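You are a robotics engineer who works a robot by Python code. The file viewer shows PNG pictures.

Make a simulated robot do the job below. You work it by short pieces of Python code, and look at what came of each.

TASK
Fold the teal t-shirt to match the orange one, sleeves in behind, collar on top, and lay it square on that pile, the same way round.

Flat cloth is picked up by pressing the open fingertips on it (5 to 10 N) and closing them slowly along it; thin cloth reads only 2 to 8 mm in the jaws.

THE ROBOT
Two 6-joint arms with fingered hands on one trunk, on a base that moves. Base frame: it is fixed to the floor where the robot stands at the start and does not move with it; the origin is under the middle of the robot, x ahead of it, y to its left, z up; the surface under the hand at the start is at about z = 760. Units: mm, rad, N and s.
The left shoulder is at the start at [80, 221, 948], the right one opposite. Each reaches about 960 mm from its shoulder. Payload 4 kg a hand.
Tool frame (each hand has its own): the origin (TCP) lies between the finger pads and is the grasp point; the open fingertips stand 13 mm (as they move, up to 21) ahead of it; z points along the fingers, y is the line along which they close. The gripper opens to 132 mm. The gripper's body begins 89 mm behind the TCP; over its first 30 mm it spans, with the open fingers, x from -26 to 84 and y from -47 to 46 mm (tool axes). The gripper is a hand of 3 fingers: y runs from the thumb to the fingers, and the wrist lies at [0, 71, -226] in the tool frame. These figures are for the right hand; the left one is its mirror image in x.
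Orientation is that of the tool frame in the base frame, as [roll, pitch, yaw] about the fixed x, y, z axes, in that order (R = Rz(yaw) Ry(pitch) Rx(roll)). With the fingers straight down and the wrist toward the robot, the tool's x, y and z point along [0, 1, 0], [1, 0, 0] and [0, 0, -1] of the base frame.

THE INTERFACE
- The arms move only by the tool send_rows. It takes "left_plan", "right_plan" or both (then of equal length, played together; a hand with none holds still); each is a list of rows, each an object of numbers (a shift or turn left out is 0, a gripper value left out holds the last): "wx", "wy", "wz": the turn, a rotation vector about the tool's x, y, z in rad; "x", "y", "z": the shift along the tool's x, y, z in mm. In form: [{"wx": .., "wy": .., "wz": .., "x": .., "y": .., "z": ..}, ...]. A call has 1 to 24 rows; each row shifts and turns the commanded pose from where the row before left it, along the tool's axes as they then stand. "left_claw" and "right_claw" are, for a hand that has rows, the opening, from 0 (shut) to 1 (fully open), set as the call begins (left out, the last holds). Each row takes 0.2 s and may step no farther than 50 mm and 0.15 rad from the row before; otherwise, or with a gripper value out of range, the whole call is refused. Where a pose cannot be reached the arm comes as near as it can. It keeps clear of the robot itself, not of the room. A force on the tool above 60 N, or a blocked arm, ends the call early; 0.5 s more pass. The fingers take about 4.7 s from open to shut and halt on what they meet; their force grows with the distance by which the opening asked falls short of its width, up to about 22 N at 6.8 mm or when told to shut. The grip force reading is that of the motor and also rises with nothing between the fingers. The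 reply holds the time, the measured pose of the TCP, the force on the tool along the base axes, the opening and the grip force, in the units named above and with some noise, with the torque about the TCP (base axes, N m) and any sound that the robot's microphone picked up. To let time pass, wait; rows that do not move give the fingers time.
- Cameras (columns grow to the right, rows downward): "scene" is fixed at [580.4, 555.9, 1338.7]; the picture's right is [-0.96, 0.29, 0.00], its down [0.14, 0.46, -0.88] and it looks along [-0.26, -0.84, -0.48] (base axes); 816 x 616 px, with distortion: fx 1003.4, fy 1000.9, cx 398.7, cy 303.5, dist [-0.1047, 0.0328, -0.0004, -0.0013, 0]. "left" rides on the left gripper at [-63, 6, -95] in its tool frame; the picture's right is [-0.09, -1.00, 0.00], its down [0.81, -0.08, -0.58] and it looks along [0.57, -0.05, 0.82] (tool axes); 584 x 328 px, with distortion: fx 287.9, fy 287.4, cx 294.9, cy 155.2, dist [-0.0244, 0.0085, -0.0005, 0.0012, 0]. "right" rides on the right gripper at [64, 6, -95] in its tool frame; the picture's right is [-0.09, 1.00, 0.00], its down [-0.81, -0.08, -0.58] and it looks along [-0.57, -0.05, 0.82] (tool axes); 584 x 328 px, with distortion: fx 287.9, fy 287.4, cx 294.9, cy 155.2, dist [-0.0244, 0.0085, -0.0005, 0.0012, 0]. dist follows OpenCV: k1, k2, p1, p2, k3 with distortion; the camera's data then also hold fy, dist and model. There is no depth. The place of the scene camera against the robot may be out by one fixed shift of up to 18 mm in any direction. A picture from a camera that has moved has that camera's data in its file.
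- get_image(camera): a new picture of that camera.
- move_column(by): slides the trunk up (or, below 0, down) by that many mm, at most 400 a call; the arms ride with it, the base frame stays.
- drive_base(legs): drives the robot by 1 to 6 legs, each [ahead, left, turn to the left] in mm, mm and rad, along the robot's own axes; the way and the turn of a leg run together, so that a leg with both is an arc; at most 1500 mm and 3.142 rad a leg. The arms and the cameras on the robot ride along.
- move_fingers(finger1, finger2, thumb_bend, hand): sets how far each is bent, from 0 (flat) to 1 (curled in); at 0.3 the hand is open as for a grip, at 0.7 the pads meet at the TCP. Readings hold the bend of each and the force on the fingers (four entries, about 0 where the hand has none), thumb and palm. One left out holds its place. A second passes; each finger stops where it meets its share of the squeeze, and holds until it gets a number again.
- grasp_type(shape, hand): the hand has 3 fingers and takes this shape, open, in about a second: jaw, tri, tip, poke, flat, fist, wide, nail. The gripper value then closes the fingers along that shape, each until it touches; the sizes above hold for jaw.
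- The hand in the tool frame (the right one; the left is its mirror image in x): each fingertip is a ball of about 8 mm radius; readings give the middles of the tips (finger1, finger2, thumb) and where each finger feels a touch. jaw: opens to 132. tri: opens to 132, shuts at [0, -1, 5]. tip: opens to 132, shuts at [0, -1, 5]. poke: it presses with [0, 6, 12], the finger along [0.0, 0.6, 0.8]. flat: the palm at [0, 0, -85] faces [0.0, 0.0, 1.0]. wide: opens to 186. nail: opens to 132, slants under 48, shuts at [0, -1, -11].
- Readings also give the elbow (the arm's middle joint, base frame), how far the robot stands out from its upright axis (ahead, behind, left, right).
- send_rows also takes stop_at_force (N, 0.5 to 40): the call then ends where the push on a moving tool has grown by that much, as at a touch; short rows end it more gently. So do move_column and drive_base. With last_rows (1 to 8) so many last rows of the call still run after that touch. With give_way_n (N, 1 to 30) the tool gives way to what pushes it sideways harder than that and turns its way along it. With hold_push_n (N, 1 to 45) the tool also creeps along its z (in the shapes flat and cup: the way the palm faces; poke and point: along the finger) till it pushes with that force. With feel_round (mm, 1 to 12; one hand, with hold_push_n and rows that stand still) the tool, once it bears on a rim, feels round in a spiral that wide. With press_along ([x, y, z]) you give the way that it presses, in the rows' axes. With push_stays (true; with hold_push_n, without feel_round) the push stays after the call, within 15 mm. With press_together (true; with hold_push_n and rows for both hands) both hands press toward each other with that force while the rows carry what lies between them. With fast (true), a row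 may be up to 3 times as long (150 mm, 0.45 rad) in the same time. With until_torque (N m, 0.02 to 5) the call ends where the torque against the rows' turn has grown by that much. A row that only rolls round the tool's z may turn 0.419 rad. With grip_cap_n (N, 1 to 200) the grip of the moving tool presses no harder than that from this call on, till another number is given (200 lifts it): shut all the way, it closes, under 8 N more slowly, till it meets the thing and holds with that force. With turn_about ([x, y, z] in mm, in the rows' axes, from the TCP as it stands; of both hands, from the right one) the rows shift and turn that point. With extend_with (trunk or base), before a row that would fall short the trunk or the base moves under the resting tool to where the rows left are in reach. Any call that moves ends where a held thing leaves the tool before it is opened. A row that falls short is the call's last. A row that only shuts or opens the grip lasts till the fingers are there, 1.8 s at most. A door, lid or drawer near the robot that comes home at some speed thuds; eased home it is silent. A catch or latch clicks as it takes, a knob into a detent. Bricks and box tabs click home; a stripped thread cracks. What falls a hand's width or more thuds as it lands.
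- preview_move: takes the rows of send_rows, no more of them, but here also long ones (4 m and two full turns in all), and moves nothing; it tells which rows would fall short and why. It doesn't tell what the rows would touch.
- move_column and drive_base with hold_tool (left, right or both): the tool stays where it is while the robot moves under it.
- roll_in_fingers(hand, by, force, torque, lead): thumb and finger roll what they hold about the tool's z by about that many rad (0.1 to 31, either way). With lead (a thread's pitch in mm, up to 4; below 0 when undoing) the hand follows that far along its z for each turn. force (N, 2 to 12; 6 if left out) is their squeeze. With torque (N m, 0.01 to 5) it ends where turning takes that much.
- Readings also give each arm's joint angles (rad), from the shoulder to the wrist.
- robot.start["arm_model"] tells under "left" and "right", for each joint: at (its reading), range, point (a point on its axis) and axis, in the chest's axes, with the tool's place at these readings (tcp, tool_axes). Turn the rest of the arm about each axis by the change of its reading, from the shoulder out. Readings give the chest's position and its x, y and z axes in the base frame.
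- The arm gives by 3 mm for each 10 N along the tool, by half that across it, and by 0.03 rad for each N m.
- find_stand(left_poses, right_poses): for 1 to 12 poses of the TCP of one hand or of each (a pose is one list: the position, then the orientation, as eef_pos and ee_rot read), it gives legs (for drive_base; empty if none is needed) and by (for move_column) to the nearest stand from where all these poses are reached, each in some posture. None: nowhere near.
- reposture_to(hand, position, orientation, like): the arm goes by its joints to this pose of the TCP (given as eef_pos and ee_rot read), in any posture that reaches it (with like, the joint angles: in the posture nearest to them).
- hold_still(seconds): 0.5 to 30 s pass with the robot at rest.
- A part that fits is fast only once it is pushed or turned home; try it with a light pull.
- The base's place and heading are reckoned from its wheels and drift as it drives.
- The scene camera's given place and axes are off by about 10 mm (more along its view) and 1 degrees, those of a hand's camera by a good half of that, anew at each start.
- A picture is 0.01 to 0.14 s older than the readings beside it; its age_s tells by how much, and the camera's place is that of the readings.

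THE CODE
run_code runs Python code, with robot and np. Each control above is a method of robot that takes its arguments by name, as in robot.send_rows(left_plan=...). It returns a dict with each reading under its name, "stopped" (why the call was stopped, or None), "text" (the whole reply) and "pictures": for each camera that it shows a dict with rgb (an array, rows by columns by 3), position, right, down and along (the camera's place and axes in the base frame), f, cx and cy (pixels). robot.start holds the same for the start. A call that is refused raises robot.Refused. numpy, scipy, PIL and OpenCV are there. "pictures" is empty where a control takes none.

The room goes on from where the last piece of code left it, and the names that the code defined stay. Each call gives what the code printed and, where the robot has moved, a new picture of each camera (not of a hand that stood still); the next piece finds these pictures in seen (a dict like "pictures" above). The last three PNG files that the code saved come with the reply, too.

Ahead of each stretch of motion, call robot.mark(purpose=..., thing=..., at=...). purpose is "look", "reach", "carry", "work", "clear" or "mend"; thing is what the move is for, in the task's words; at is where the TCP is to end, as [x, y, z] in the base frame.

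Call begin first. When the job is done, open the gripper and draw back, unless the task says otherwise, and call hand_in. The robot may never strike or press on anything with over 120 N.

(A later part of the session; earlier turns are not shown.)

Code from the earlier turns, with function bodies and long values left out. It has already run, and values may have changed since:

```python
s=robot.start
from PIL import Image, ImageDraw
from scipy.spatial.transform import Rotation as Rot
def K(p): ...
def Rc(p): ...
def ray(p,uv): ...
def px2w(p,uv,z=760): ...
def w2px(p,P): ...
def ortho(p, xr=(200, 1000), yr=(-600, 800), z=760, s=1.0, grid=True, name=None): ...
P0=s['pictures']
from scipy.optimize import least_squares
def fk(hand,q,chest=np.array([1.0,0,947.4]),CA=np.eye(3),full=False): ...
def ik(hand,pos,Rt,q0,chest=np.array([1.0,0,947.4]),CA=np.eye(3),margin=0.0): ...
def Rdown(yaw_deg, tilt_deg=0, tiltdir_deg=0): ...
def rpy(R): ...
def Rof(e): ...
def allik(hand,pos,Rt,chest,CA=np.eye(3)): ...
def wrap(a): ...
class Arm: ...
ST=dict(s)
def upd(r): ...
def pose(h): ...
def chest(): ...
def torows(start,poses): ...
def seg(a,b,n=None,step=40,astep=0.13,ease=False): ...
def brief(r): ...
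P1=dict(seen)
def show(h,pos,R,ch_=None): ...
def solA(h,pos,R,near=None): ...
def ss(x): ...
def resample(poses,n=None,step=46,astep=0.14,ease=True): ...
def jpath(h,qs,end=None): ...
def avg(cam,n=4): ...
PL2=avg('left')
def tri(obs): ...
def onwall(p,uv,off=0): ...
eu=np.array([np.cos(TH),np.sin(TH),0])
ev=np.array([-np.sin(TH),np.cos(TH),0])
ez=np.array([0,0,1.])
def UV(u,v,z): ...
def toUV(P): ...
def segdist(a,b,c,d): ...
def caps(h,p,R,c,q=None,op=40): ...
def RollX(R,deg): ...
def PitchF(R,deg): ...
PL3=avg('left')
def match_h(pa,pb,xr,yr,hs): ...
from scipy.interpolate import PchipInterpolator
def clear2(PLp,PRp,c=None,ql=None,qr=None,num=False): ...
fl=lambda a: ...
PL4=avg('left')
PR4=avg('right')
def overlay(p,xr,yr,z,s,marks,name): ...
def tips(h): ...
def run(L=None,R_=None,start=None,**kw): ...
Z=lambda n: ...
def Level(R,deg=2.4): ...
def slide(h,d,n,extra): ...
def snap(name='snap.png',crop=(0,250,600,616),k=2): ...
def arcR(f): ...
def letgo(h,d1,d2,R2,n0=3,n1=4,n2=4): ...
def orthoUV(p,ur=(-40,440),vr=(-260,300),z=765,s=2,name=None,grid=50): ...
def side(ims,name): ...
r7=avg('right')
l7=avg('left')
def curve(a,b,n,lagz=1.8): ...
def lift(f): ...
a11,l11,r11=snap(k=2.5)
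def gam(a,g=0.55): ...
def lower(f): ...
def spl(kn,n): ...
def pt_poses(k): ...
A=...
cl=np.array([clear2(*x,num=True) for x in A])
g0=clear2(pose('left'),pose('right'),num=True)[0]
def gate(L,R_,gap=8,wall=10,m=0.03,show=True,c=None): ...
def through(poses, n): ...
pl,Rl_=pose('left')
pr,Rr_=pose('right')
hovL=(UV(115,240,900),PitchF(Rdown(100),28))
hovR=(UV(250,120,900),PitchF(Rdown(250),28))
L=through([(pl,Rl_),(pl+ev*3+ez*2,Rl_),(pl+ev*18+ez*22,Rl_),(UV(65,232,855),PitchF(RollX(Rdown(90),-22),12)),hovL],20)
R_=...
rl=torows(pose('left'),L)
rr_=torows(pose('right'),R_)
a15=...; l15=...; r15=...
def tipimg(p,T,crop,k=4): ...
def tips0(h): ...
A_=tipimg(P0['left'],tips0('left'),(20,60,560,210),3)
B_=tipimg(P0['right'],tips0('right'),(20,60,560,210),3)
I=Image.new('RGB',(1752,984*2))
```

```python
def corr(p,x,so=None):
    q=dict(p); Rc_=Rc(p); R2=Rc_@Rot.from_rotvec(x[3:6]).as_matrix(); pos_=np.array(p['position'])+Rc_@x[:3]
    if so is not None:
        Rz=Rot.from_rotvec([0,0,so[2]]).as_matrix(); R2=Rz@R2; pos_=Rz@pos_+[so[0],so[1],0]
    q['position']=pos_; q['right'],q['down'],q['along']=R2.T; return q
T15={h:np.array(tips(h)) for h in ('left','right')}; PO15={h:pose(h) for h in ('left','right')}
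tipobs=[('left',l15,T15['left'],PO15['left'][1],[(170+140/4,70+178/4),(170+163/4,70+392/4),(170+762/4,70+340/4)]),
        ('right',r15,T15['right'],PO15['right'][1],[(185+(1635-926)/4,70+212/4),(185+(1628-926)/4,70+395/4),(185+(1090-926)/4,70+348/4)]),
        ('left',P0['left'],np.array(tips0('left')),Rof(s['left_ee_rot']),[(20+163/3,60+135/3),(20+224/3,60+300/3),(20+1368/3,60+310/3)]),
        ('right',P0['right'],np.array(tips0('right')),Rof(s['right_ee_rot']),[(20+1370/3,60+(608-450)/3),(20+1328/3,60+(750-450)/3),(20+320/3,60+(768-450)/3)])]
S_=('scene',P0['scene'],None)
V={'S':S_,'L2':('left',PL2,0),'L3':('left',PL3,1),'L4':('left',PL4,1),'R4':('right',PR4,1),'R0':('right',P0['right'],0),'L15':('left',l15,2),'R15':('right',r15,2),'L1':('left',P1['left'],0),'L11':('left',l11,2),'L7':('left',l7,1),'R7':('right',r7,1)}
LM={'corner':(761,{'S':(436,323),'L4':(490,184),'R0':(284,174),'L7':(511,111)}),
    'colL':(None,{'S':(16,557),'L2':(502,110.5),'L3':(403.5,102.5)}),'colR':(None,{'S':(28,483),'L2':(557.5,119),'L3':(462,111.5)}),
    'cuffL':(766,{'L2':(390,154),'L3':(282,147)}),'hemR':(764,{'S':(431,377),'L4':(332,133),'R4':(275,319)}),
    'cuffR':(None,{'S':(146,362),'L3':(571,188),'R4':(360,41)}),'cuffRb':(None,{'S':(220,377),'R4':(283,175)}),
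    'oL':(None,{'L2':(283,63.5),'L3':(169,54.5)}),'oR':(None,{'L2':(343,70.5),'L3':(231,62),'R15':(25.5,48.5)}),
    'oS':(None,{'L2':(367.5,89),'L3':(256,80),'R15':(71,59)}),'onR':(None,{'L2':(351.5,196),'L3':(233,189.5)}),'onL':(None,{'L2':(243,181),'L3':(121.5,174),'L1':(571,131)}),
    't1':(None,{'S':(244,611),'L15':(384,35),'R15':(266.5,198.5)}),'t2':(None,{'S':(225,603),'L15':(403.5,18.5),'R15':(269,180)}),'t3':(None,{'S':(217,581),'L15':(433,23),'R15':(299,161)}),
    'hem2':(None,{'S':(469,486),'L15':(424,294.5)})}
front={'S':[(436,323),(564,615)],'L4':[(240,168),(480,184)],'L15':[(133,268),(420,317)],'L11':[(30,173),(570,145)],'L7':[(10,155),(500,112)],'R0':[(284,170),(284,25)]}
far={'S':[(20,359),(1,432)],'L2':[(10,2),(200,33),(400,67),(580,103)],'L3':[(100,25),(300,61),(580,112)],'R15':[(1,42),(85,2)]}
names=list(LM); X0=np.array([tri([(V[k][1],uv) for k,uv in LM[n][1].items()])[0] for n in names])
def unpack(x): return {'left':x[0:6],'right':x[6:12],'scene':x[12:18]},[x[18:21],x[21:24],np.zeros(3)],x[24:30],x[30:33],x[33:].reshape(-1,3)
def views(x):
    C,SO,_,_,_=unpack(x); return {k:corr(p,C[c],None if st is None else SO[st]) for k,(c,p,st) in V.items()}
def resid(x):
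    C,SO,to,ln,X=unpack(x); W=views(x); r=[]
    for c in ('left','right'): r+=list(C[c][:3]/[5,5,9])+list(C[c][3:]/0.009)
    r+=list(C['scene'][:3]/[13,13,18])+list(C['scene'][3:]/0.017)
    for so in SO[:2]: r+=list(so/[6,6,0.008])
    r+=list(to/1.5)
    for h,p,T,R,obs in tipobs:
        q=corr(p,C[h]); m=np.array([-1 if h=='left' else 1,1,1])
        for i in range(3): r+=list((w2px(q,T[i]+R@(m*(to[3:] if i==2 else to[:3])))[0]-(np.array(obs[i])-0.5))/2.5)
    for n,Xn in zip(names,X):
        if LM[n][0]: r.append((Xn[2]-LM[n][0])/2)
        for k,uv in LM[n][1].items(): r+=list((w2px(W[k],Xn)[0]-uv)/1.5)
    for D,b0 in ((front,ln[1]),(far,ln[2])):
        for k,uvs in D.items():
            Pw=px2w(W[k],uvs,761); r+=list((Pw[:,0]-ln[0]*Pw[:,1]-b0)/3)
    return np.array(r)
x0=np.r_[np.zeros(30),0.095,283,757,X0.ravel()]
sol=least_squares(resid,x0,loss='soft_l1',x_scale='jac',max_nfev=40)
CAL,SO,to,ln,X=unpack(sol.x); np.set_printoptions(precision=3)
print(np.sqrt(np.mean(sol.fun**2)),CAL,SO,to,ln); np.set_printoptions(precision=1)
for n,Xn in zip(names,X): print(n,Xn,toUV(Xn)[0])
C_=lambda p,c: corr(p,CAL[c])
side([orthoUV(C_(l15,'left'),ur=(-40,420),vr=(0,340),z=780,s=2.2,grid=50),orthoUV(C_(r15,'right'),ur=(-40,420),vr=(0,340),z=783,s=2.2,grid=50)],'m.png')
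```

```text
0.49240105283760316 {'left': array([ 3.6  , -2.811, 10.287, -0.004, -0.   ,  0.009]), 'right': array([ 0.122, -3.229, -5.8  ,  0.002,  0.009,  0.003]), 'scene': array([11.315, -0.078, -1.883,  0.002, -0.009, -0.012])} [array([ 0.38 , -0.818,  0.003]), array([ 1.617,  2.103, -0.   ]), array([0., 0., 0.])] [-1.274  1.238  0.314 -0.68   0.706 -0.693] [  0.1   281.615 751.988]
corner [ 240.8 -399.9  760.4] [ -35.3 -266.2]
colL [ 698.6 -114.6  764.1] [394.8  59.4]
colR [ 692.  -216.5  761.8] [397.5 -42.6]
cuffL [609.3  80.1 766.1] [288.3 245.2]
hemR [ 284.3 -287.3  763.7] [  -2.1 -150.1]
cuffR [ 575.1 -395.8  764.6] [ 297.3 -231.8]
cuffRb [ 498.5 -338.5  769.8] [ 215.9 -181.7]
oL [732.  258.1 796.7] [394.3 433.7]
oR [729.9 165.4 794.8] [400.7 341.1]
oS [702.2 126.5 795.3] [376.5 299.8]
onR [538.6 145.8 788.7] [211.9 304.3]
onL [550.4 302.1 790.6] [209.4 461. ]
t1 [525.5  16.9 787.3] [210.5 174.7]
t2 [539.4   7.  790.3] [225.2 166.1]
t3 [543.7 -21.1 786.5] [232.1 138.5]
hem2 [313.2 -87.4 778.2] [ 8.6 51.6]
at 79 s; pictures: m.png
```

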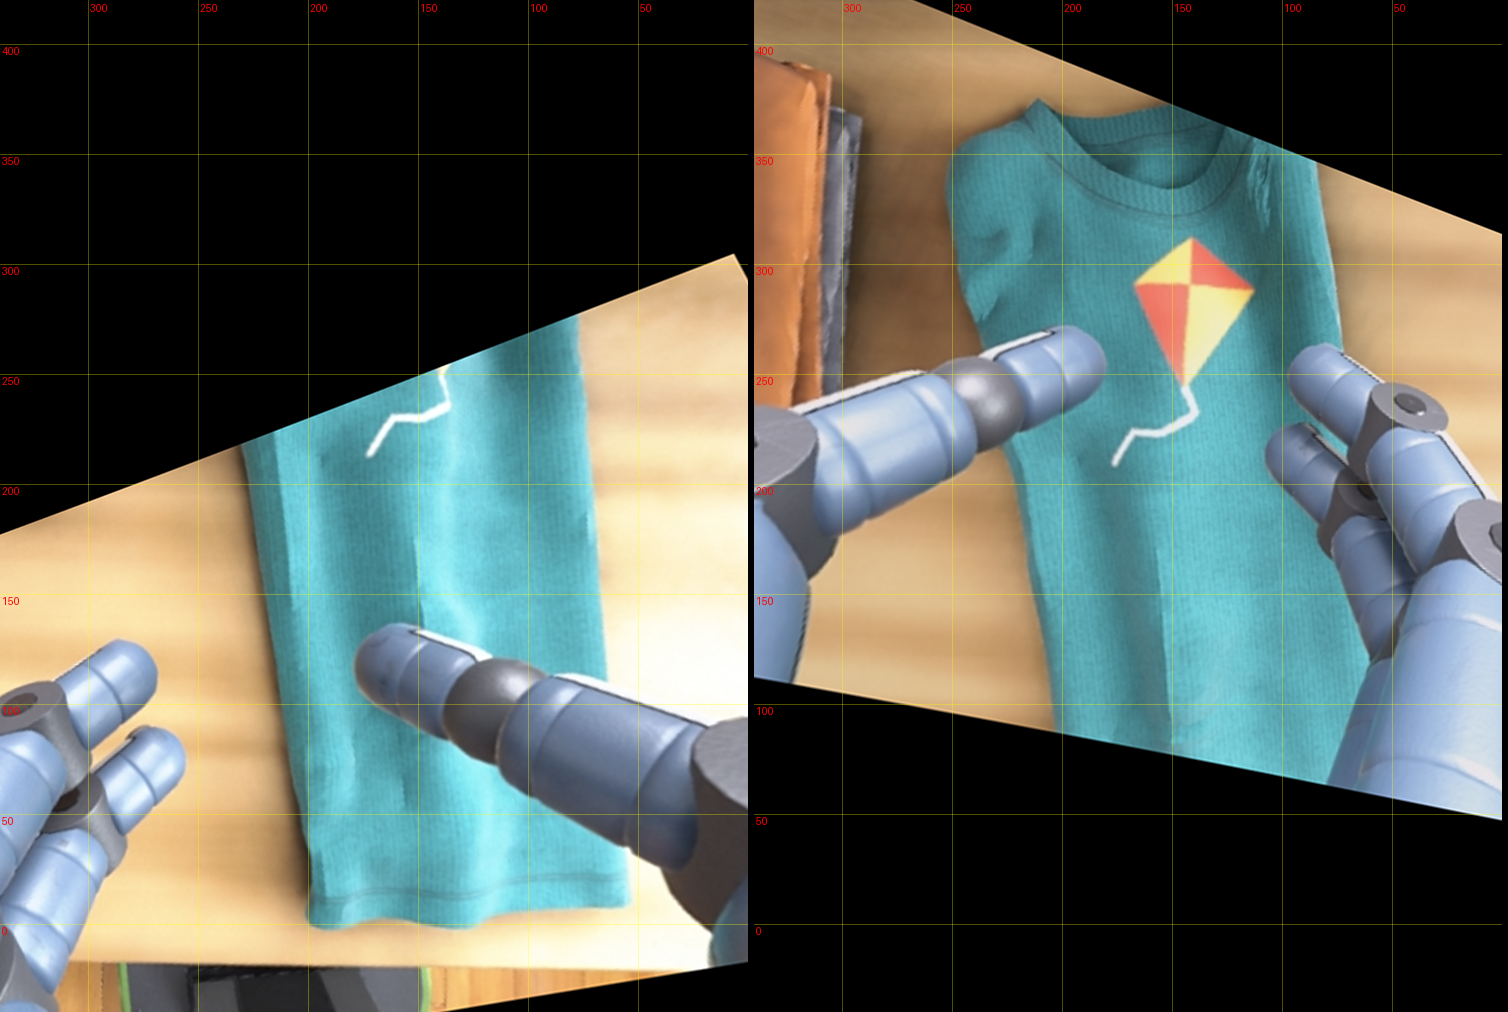

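```python
_caps0=caps
def caps(h,p,R,c,q=None,op=40):
    C,q=_caps0(h,p,R,c,q,op)
    if C is None: return None,None
    sx=1 if h=='right' else -1; T=lambda v:p+R@np.array(v,float)
    C['ball']=(T([0,-16,-128]),T([0,16,-132]),33); C['buckle']=(T([-sx*36,0,-118]),T([-sx*36,0,-142]),18)
    C['th']=(T([0,-35-op/3,-48]),T([0,-8-op/2,0]),12)
    return C,q
def Rz(d): return Rot.from_rotvec([0,0,np.radians(d)]).as_matrix()
def Ry(d): return Rot.from_rotvec([0,-np.radians(d),0]).as_matrix()   # + : fingertips swing forward
def Rpinch(h,dev,lean=7):
    yaw=180-dev if h=='left' else 180+dev
    R=Level(Rdown(yaw),2.4); sx=1 if h=='right' else -1
    return R@Rot.from_rotvec([0,np.radians(-sx*lean),0]).as_matrix()
for h in ('left','right'):
    R=Rpinch(h,30); print(h,'body',R@[0,0,-130],'tips',[(R@np.array(t)).round(1) for t in ([12,25,6],[-12,25,6],[0,-25,3.7])])
def pair(cen,ang,pitch,half,dl,dr,lean=7):
    A_=Rz(ang); B_=A_@Ry(pitch); cen=np.array(cen,float)
    return (cen+A_@[0,half,0],B_@Rpinch('left',dl,lean)),(cen-A_@[0,half,0],B_@Rpinch('right',dr,lean))
Pm=UV(193,147.5,0); angS=0.8; angP=-3.2
apu=Rz(angP)@[1,0,0]; apv=Rz(angP)@[0,1,0]; Pn=UV(210.5,382.5,0); print(Pm,Pn,chest()[0])
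keys=[('pre',Pm+ez*815,angS,0),('pick',Pm+ez*779,angS,0),('l1',Pm+ez*860,angS,12),('l2',Pm+ez*940,angS,25),('lift',Pm+ez*1020+eu*20,angS,38),('over',Pn+apu*165+ez*1015,angP,45),('touch',Pn+apu*175+ez*985,angP,45),('mid',Pn+apu*60+ez*920,angP,55),('end',Pn+ez*814,angP,64)]
c0=chest()[0]
for dy,dz in ((0,0),(0,60),(0,100)):
  for dl,dr in ((30,28),(35,33)):
    print('dy',dy,'dz',dz,dl,dr)
    for nm,cen,an,pt in keys: print('    ',nm,clear2(*pair(cen,an,pt,52,dl,dr),c=c0+[0,dy,dz]))
```

```text
left body [ 12.6  11.  128.9] tips [array([-28.1,   1.6,  -3.4]), array([-16.3,  22.3,  -6.4]), array([ 21.3, -12.8,  -4.7])]
right body [ 12.6 -11.  128.9] tips [array([-16.3, -22.3,  -6.4]), array([-28.1,  -1.6,  -3.4]), array([21.3, 12.8, -4.7])]
[505.6  -8.6   0. ] [544.3 223.8   0. ] [  17.6   15.3 1346.4]
dy 0 dz 0 30 28
     pre gap 25 buckle/buckle mL -0.04 mR 0.07 wall 141 121
     pick gap 25 buckle/buckle mL -0.01 mR 0.10 wall 143 128
     l1 gap 25 buckle/buckle mL -0.04 mR 0.09 wall 151 142
     l2 gap 25 buckle/buckle mL -0.04 mR 0.09 wall 163 154
     lift gap 25 buckle/buckle mL -0.00 mR 0.13 wall 154 145
     over gap 25 buckle/buckle mL 0.68 mR 0.06 wall 37 34
     touch gap 25 buckle/buckle mL 0.76 mR 0.12 wall 27 24
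     mid gap 25 buckle/buckle mL 0.60 mR 0.66 wall 145 118
     end gap 25 buckle/buckle mL 0.85 mR 0.88 wall 209 199
dy 0 dz 0 35 33
     pre gap 26 buckle/buckle mL 0.06 mR 0.17 wall 140 115
     pick gap 26 buckle/buckle mL 0.09 mR 0.20 wall 143 123
     l1 gap 26 buckle/buckle mL 0.07 mR 0.19 wall 152 137
     l2 gap 26 buckle/buckle mL 0.06 mR 0.19 wall 164 155
     lift gap 26 buckle/buckle mL 0.11 mR 0.14 wall 154 146
     over gap 26 buckle/buckle mL 0.69 mR -0.08 wall 38 35
     touch gap 26 buckle/buckle mL 0.77 mR -0.04 wall 28 25
     mid gap 26 buckle/buckle mL 0.60 mR 0.49 wall 146 120
     end gap 26 buckle/buckle mL 0.86 mR 0.88 wall 209 200
dy 0 dz 60 30 28
     pre gap 25 buckle/buckle mL 0.00 mR 0.12 wall 141 121
     pick gap 25 buckle/buckle mL 0.03 mR 0.16 wall 143 128
     l1 gap 25 buckle/buckle mL -0.02 mR 0.13 wall 151 142
     l2 gap 25 buckle/buckle mL -0.05 mR 0.12 wall 163 154
     lift gap 25 buckle/buckle mL -0.03 mR 0.16 wall 154 145
     over gap 25 buckle/buckle mL 0.79 mR 0.19 wall 37 34
     touch gap 25 buckle/buckle mL 0.88 mR 0.28 wall 27 24
     mid gap 25 buckle/buckle mL 0.76 mR 0.98 wall 145 118
     end gap 25 buckle/buckle mL 0.91 mR 0.72 wall 209 199
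dy 0 dz 60 35 33
     pre gap 26 buckle/buckle mL 0.11 mR 0.23 wall 140 115
     pick gap 26 buckle/buckle mL 0.15 mR 0.27 wall 143 123
     l1 gap 26 buckle/buckle mL 0.10 mR 0.24 wall 152 137
     l2 gap 26 buckle/buckle mL 0.08 mR 0.24 wall 164 155
     lift gap 26 buckle/buckle mL 0.10 mR 0.25 wall 154 146
     over gap 26 buckle/buckle mL 0.80 mR 0.03 wall 38 35
     touch gap 26 buckle/buckle mL 0.89 mR 0.09 wall 28 25
     mid gap 26 buckle/buckle mL 0.76 mR 0.81 wall 146 120
     end gap 26 buckle/buckle mL 0.92 mR 0.72 wall 209 200
dy 0 dz 100 30 28
     pre gap 25 buckle/buckle mL 0.03 mR 0.16 wall 141 121
     pick gap 25 buckle/buckle mL 0.06 mR 0.20 wall 143 128
     l1 gap 25 buckle/buckle mL -0.00 mR 0.16 wall 151 142
     l2 gap 25 buckle/buckle mL -0.05 mR 0.15 wall 163 154
     lift gap 25 buckle/buckle mL -0.05 mR 0.18 wall 154 145
     over gap 25 buckle/buckle mL 0.87 mR 0.32 wall 37 34
     touch gap 25 buckle/buckle mL 0.98 mR 0.45 wall 27 24
     mid gap 25 buckle/buckle mL 0.89 mR 1.02 wall 145 118
     end gap 25 buckle/buckle mL 0.84 mR 0.60 wall 209 199
dy 0 dz 100 35 33
     pre gap 26 buckle/buckle mL 0.15 mR 0.27 wall 140 115
     pick gap 26 buckle/buckle mL 0.19 mR 0.32 wall 143 123
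     l1 gap 26 buckle/buckle mL 0.13 mR 0.28 wall 152 137
     l2 gap 26 buckle/buckle mL 0.09 mR 0.27 wall 164 155
     lift gap 26 buckle/buckle mL 0.09 mR 0.31 wall 154 146
     over gap 26 buckle/buckle mL 0.88 mR 0.13 wall 38 35
     touch gap 26 buckle/buckle mL 0.99 mR 0.23 wall 28 25
     mid gap 26 buckle/buckle mL 0.89 mR 1.03 wall 146 120
     end gap 26 buckle/buckle mL 0.91 mR 0.59 wall 209 200
at 79 s; pictures: none, as the robot has not moved
```

```python
def Rpinch(h,dev,lean=6):
    yaw=180-dev if h=='left' else 180+dev
    R=Level(Rdown(yaw),1.6); sx=1 if h=='right' else -1
    return R@Rot.from_rotvec([0,np.radians(-sx*lean),0]).as_matrix()
DL,DR=35,27
def PR(cen,an,pt,half=52): return pair(cen,an,pt,half,DL,DR,6)
preL,preR=PR(Pm+ez*818,angS,0)
L=curve(pose('left'),preL,12,1.5); R_=curve(pose('right'),preR,12,1.5)
rl=torows(pose('left'),L); rr_=torows(pose('right'),R_)
print(max(np.linalg.norm([x['wx'],x['wy'],x['wz']]) for x in rl+rr_))
pv=robot.preview_move(left_plan=rl,right_plan=rr_)['text']; print(pv)
if gate(L,R_,gap=15) and 'fall short' not in pv:
    robot.mark(purpose='reach',thing='teal t-shirt, its middle line',at=fl(PR(Pm+ez*780,angS,0)[1][0]))
    r=run(L,R_,left_claw=0.27,right_claw=0.27)
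    a16=avg('scene'); l16=avg('left'); r16=avg('right')
    ims=[]
    for p_,c_ in ((l16,'left'),(r16,'right')):
        I=orthoUV(C_(p_,c_),ur=(60,340),vr=(20,280),z=780,s=3,grid=20); d=ImageDraw.Draw(I)
        for t in toUV(np.array(tips('left')+tips('right'))):
            x,y=(280-t[1])*3,(340-t[0])*3; d.ellipse([x-24,y-24,x+24,y+24],outline=(255,0,0))
        ims.append(I)
    side(ims,'m.png')
```

```text
0.10283419745103478
every row is in reach
left fingertips at the last pose, as now bent (base frame): [[488.0, 69.0, 811.0], [475.0, 49.0, 815.0], [529.0, 28.0, 813.0]]
right fingertips at the last pose, as now bent (base frame): [[487.0, -84.0, 813.0], [476.0, -63.0, 815.0], [532.0, -47.0, 814.0]]
min gap 24  margins 0.06 0.05  wall 143 109 at rows [ 7 11 11 11  2]
t 82.5 stopped None
left pos [505.6, 44.2, 818.1] rot [3.114, -0.106, -2.165] F [-6.8, -1.5, -2.2] open 35.2 grip 0.1 q [-0.356, 0.049, 0.0, 1.843, 0.243, -1.255, 2.937]
right pos [505.7, -60.5, 818.4] rot [3.11, 0.105, -1.091] F [0.4, 0.2, 1.4] open 35.9 grip 0.0 q [-0.253, 0.0, 0.0, 1.899, 0.229, -1.264, 2.957]
["left joints allow a turn about the tool's z of: [1.571, 0.0]", "right joints allow a turn about the tool's z of: [0.0, -1.571]"]
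at 82 s; pictures: scene, right, left, m.png
```

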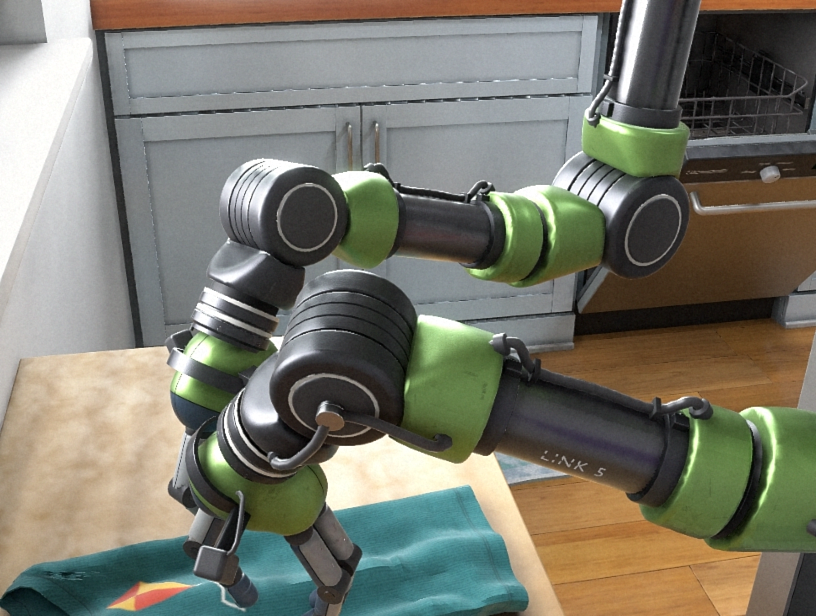

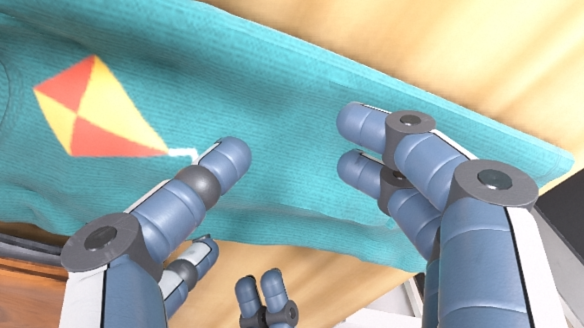

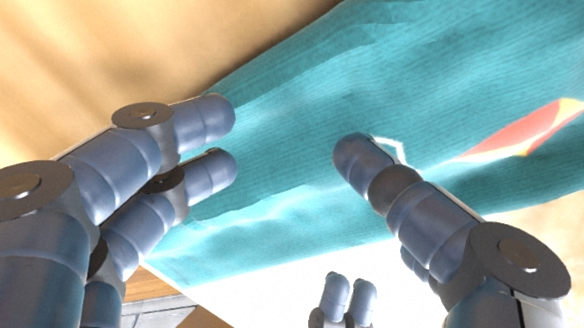

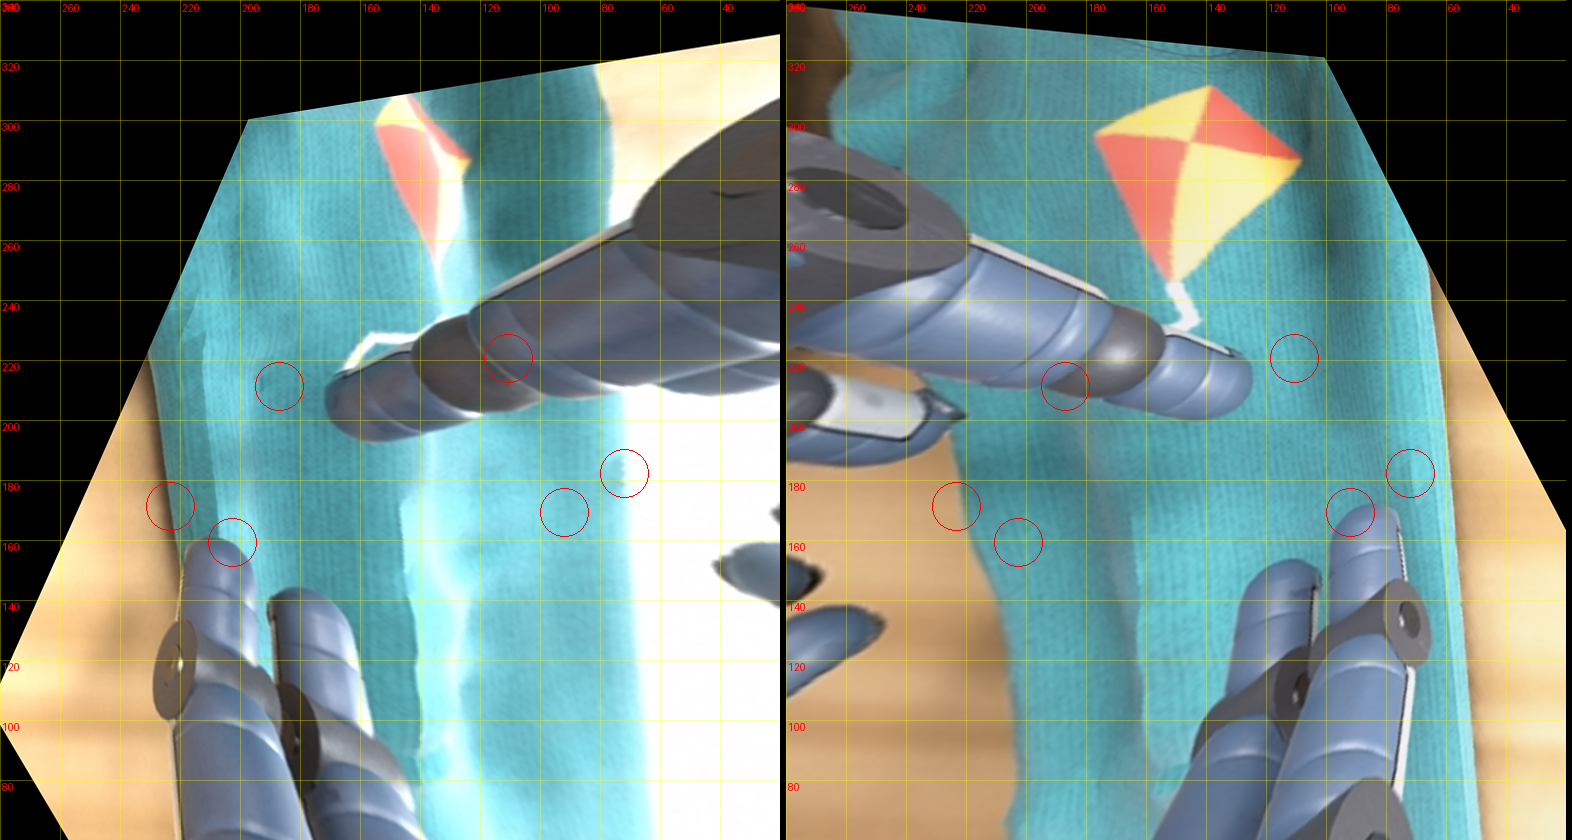

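```python
Pm=UV(193,143.5,0)
gL,gR=PR(Pm+ez*782,angS,0)
L=seg(pose('left'),gL,n=5,ease=True); R_=seg(pose('right'),gR,n=5,ease=True)
if gate(L,R_,gap=15):
    r=run(L,R_)
    r=brief(robot.send_rows(left_plan=Z(12),right_plan=Z(12),hold_push_n=8))
    for h in ('left','right'): print(toUV(np.array(tips(h))).tolist(),np.array(tips(h))[:,2],r[h+'_moment'])
    _=snap(k=2.5)
```

```text
min gap 24  margins 0.07 0.05  wall 142 124 at rows [4 0 0 0 0]
t 83.9 stopped None
left pos [504.1, 39.8, 782.5] rot [3.114, -0.106, -2.165] F [-6.2, -1.5, -1.6] open 35.4 grip 0.1 q [-0.368, 0.033, 0.0, 1.754, 0.244, -1.152, 2.923]
right pos [506.0, -64.8, 782.3] rot [3.11, 0.105, -1.091] F [1.1, 0.4, 1.5] open 35.9 grip 0.0 q [-0.243, -0.017, 0.0, 1.812, 0.246, -1.164, 2.918]
["left joints allow a turn about the tool's z of: [1.745, 0.0]", "right joints allow a turn about the tool's z of: [0.0, -1.571]"]
t 87.0 stopped None
left pos [504.6, 39.0, 778.6] rot [3.126, -0.105, -2.166] F [-7.1, -0.3, 8.2] open 34.5 grip 0.2 q [-0.367, 0.03, 0.0, 1.742, 0.25, -1.126, 2.916]
right pos [506.0, -64.1, 778.8] rot [3.119, 0.099, -1.086] F [-1.0, -1.0, 7.6] open 35.9 grip 0.0 q [-0.244, -0.019, 0.0, 1.801, 0.248, -1.145, 2.909]
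["left joints allow a turn about the tool's z of: [1.745, 0.0]", "right joints allow a turn about the tool's z of: [0.0, -1.571]"]
[[170.71262190868924, 217.96582371146786], [159.333499848012, 196.71485649590335], [210.68006699154182, 181.50661785432]] [772.7 775.8 774.3] [-0.21, -1.27, 0.06]
[[182.81587615267605, 68.23856485262262], [169.9573299156714, 88.04411443044671], [221.20324178740756, 107.19071396872344]] [773.6 775.7 774.4] [-0.04, -0.13, -0.05]
at 87 s; pictures: scene, right, left, snap.png
```

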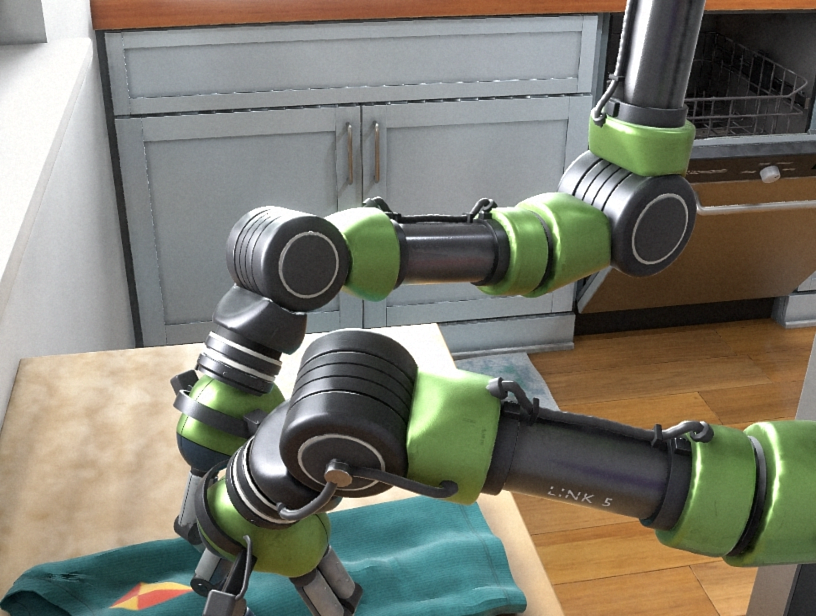

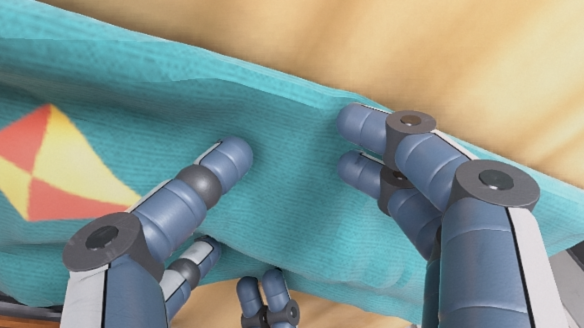

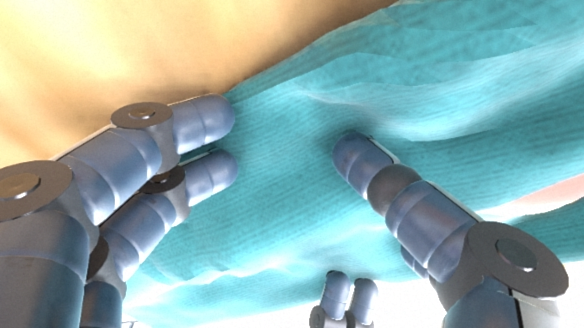

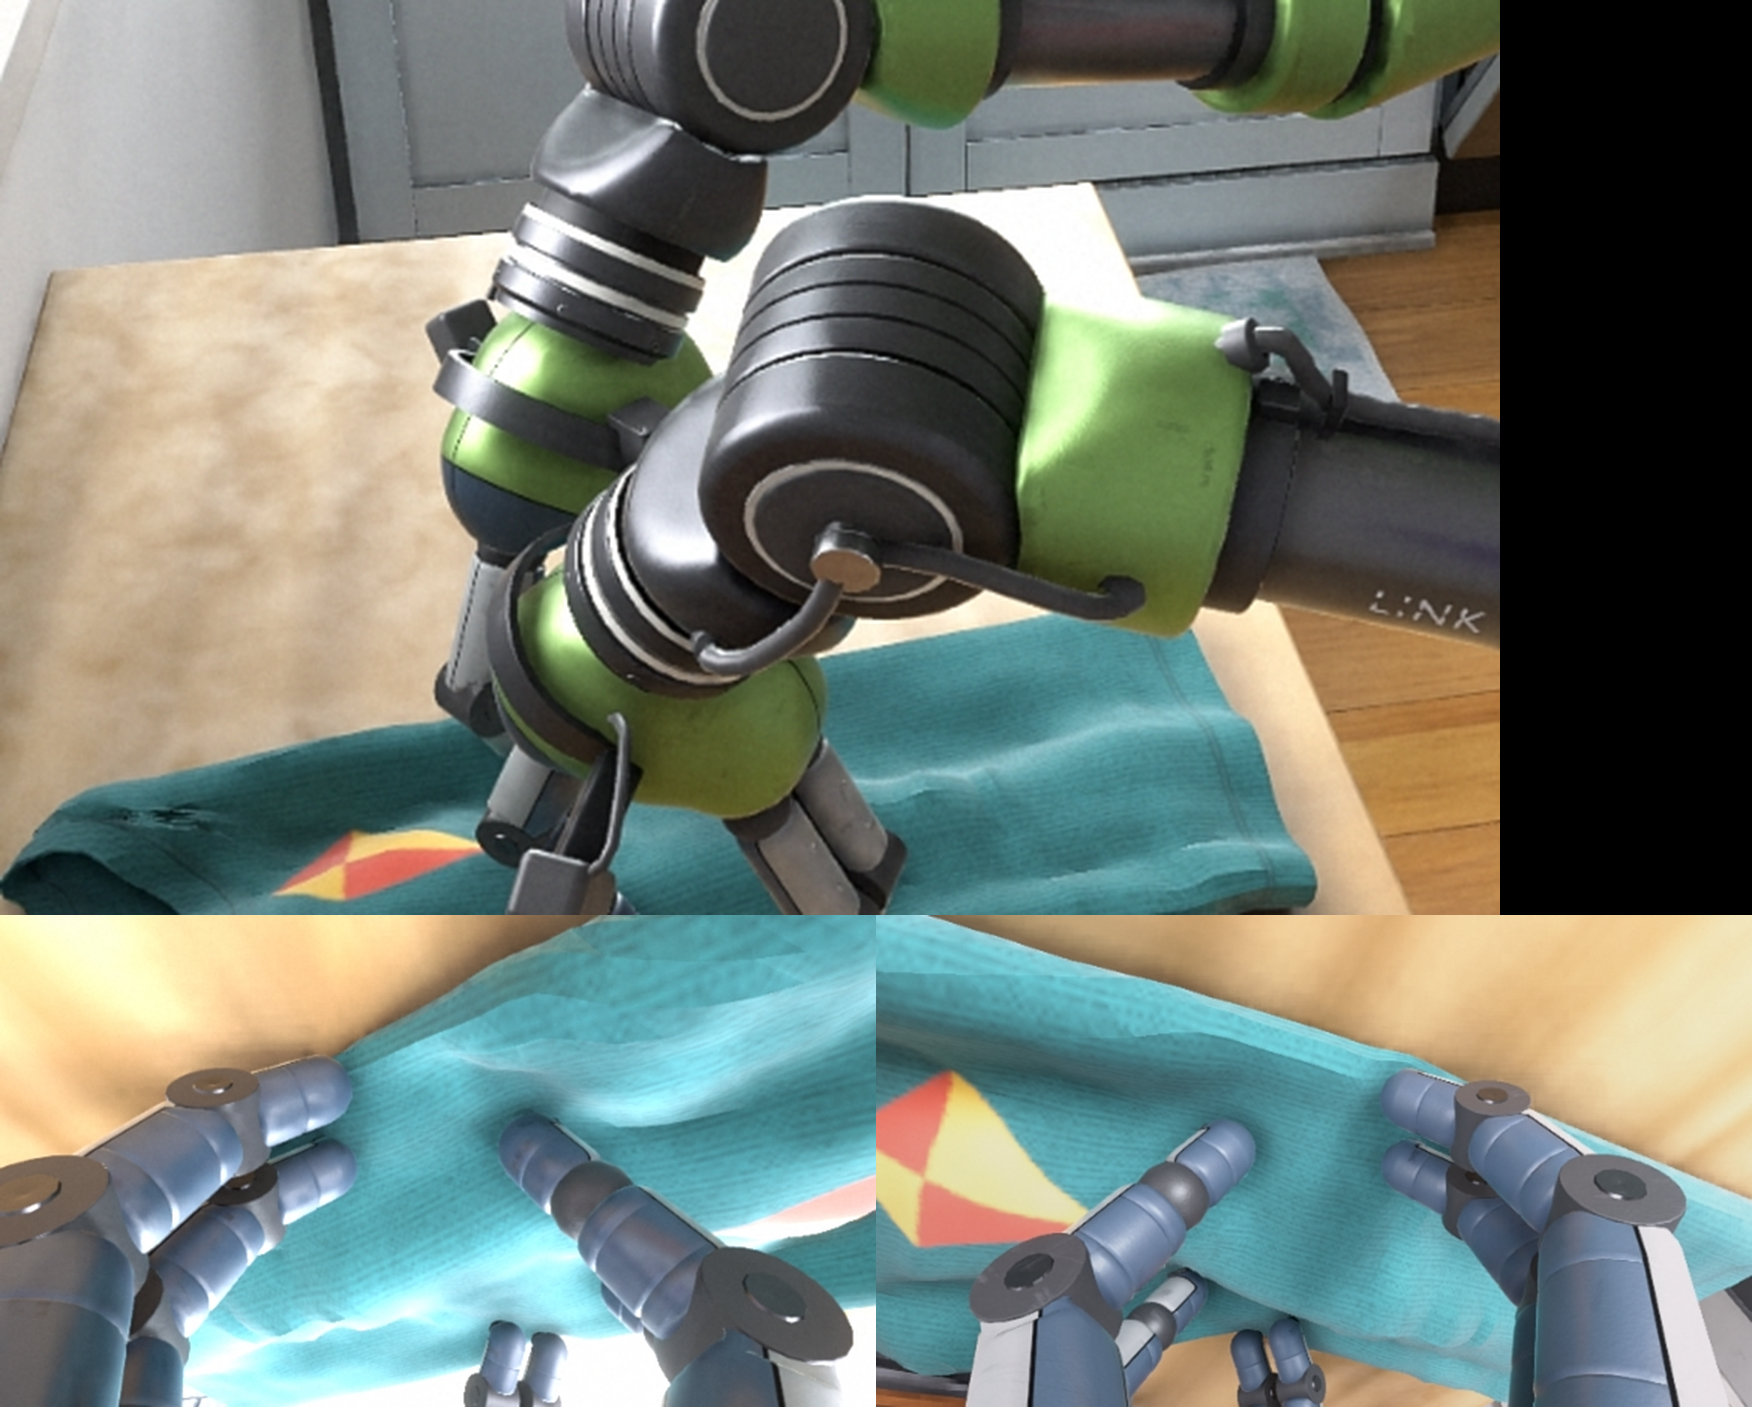

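```python
print(ST['t'],ST['left_eef_pos'],ST['right_eef_pos'],ST['left_opening'],ST['right_opening'])
sv=Rz(angS)@[0,1,0]
L=slide('left',-sv*3,6,5); R_=slide('right',sv*3,6,5)
if abs(ST['t']-87.0)<0.2 and gate(L,R_,gap=10):
    robot.mark(purpose='work',thing='teal t-shirt, pinch its middle line',at=fl(R_[-1][0]))
    r=run(L,R_,left_claw=0,right_claw=0,hold_push_n=7)
    for h in ('left','right'): print(toUV(np.array(tips(h))).round().tolist(),np.array(tips(h))[:,2],r[h+'_moment'])
    _=snap(k=2.5)
```

```text
87.0 [504.6, 39.0, 778.6] [506.0, -64.1, 778.8] 34.5 35.9
min gap 18  margins 0.08 0.08  wall 146 132 at rows [5 5 5 1 0]
t 91.1 stopped None
left pos [504.5, 35.8, 775.4] rot [3.121, -0.105, -2.165] F [-5.8, 0.9, 7.6] open 4.8 grip 22.0 q [-0.377, 0.035, 0.0, 1.73, 0.243, -1.121, 2.925]
right pos [505.8, -61.7, 779.0] rot [3.115, 0.101, -1.085] F [0.8, -1.3, 7.3] open 0.0 grip 22.3 q [-0.25, -0.017, 0.0, 1.799, 0.244, -1.147, 2.916]
["left joints allow a turn about the tool's z of: [1.745, 0.0]", "right joints allow a turn about the tool's z of: [0.0, -1.571]"]
[[195.0, 201.0], [183.0, 180.0], [200.0, 185.0]] [771.8 772.7 774.5] [-0.11, -1.12, 0.06]
[[200.0, 82.0], [186.0, 102.0], [207.0, 102.0]] [772.7 774.9 774.4] [-0.06, 0.1, 0.01]
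at 91 s; pictures: scene, right, left, snap.png
```

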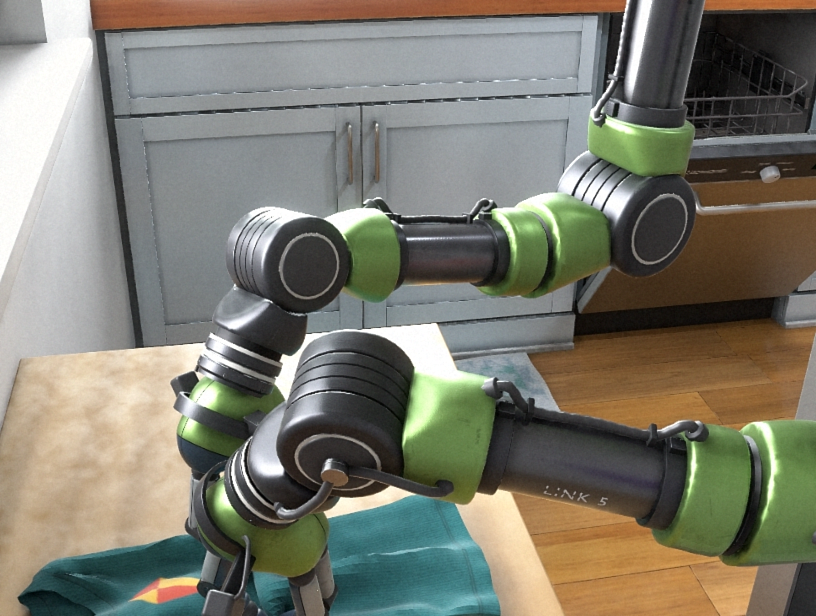

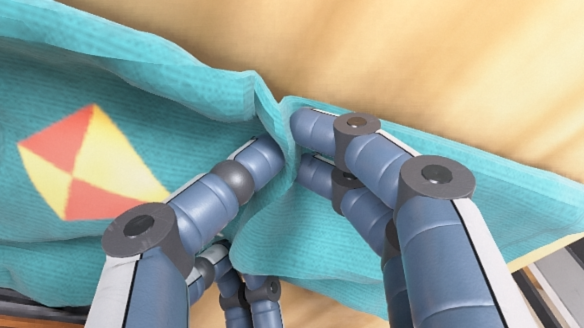

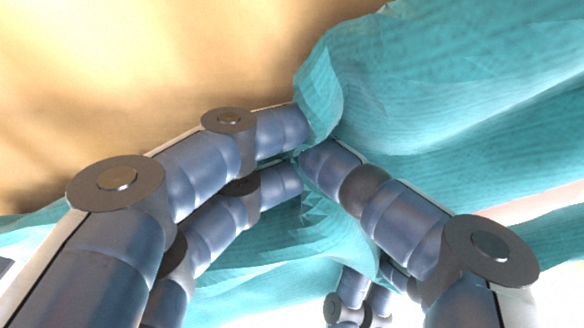

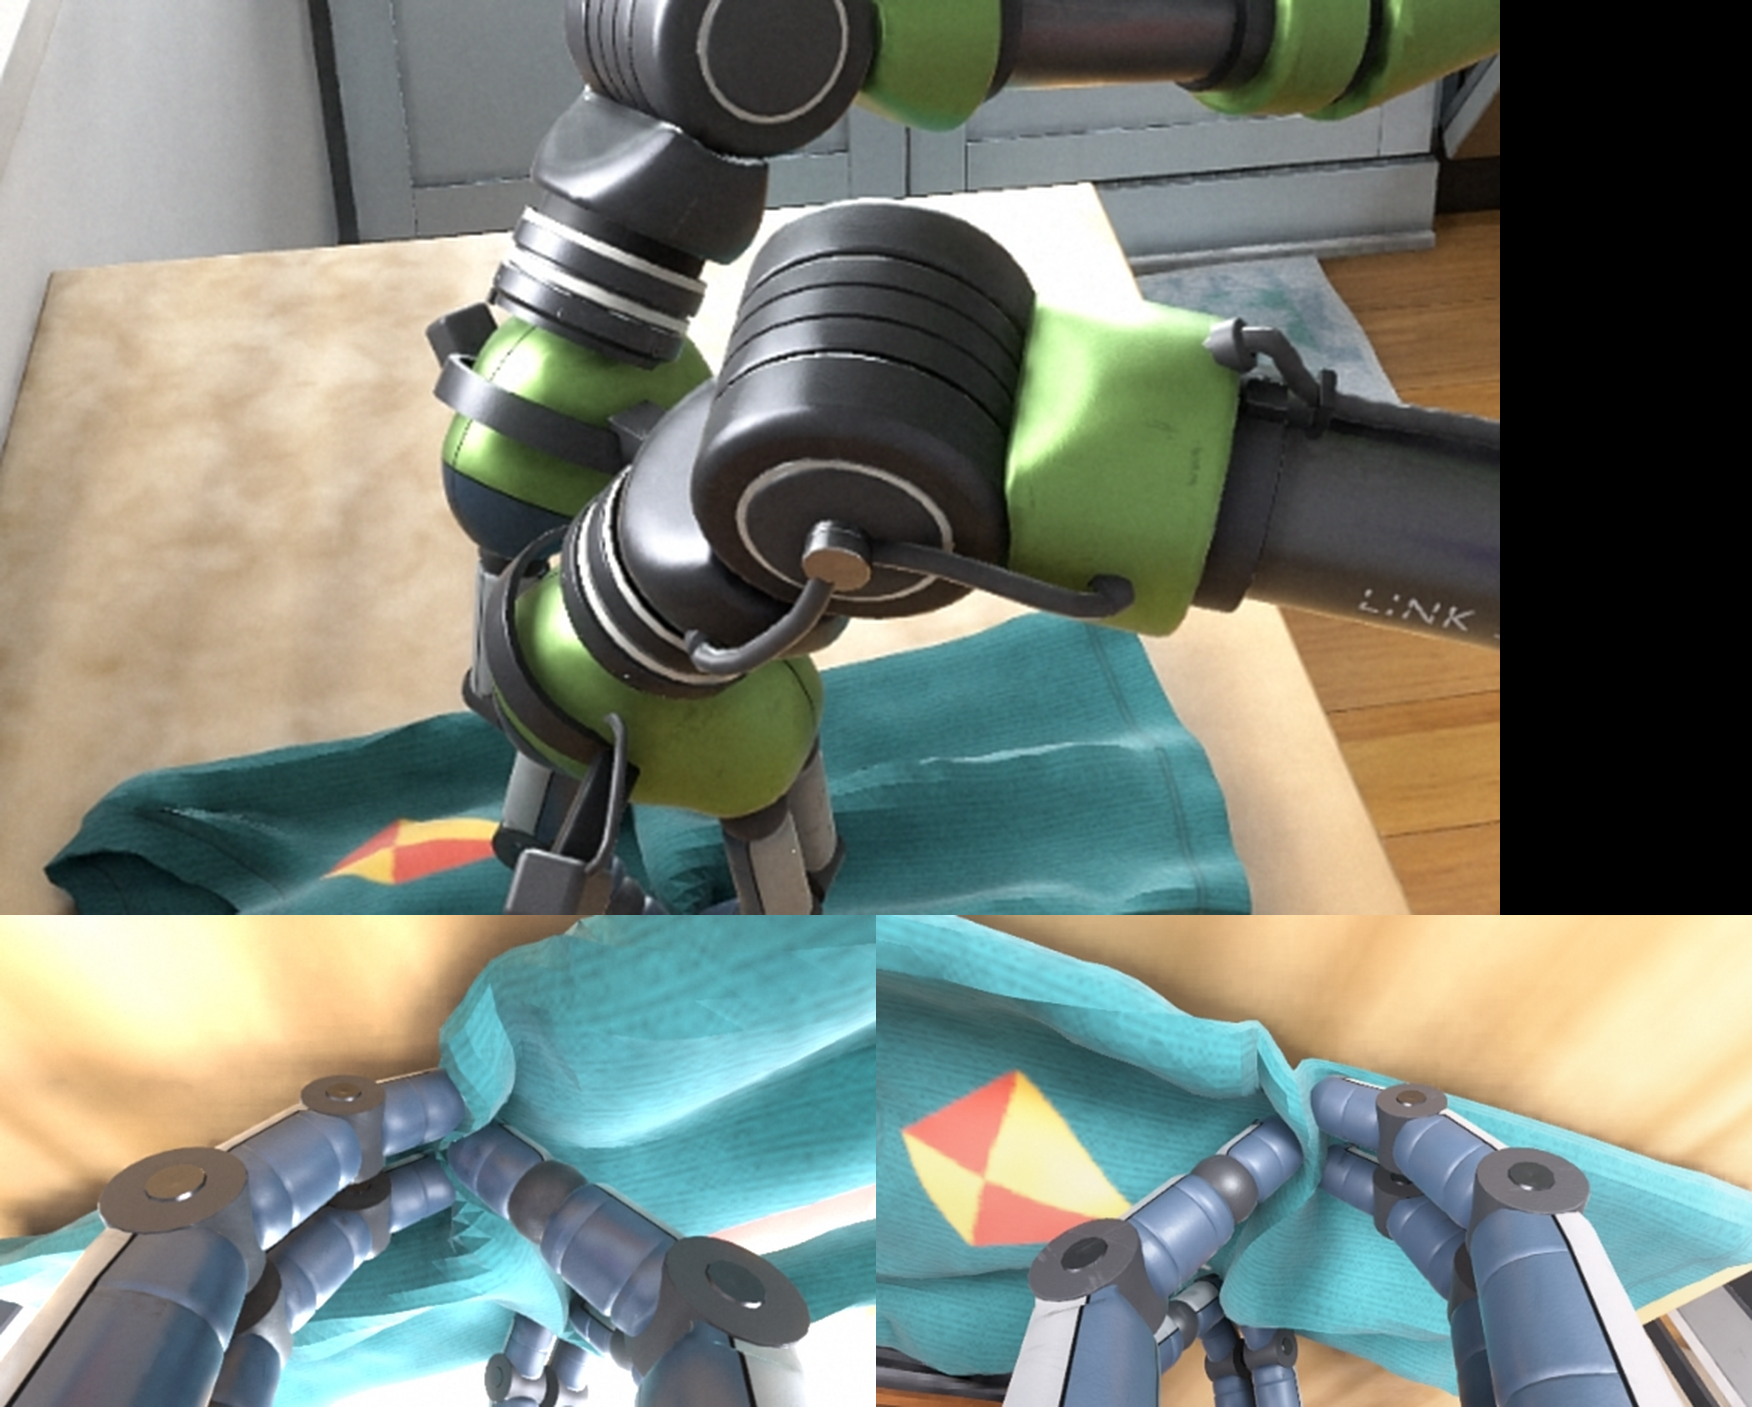

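```python
def kp(kn,n,ease=0.4):
    # knots: x,y,z,ang,pitch,half
    kn=np.array(kn,float); f=PchipInterpolator(np.linspace(0,1,len(kn)),kn)
    ks=[f((1-ease)*t+ease*ss(t)) for t in np.arange(1,n+1)/n]
    ps=[PR(k[:3],k[3],k[4],k[5]) for k in ks]
    return [p[0] for p in ps],[p[1] for p in ps]
cm=(pose('left')[0]+pose('right')[0])/2; print(cm)
L,R_=kp([[cm[0],cm[1],778,angS,0,49],[cm[0],cm[1],858,angS,10,50],[cm[0]+3,cm[1],940,angS,22,50],[cm[0]+15,cm[1],1018,angS,36,50]],20)
pv=robot.preview_move(left_plan=torows(pose('left'),L),right_plan=torows(pose('right'),R_))['text']; print(pv)
if gate(L,R_,gap=15) and 'fall short' not in pv:
    robot.mark(purpose='work',thing='teal t-shirt, fold it in half with the collar half in front',at=fl(R_[-1][0]))
    r=run(L,R_)
    a17,l17,r17=snap(k=2.5,crop=(0,200,600,616))
```

```text
[505.1 -13.  777.2]
every row is in reach
left fingertips at the last pose, as now bent (base frame): [[528.0, 45.0, 1015.0], [517.0, 24.0, 1009.0], [530.0, 27.0, 1020.0]]
right fingertips at the last pose, as now bent (base frame): [[525.0, -76.0, 1010.0], [515.0, -55.0, 1005.0], [532.0, -58.0, 1018.0]]
min gap 19  margins 0.04 0.06  wall 146 131 at rows [0 9 9 0 0]
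t 95.6 stopped None
left pos [519.6, 36.0, 1013.6] rot [-2.661, 0.255, -2.124] F [-8.0, -4.1, -2.0] open 4.6 grip 22.1 q [-0.524, -0.044, 0.0, 2.365, -0.075, -1.129, 2.925]
right pos [520.8, -64.2, 1015.5] rot [-2.607, -0.176, -1.112] F [0.6, 2.2, 0.1] open 0.0 grip 22.6 q [-0.335, -0.129, 0.0, 2.438, 0.065, -1.072, 2.904]
["left joints allow a turn about the tool's z of: [1.396, 0.0]", "right joints allow a turn about the tool's z of: [0.0, -1.396]"]
at 96 s; pictures: scene, right, left, snap.png
```

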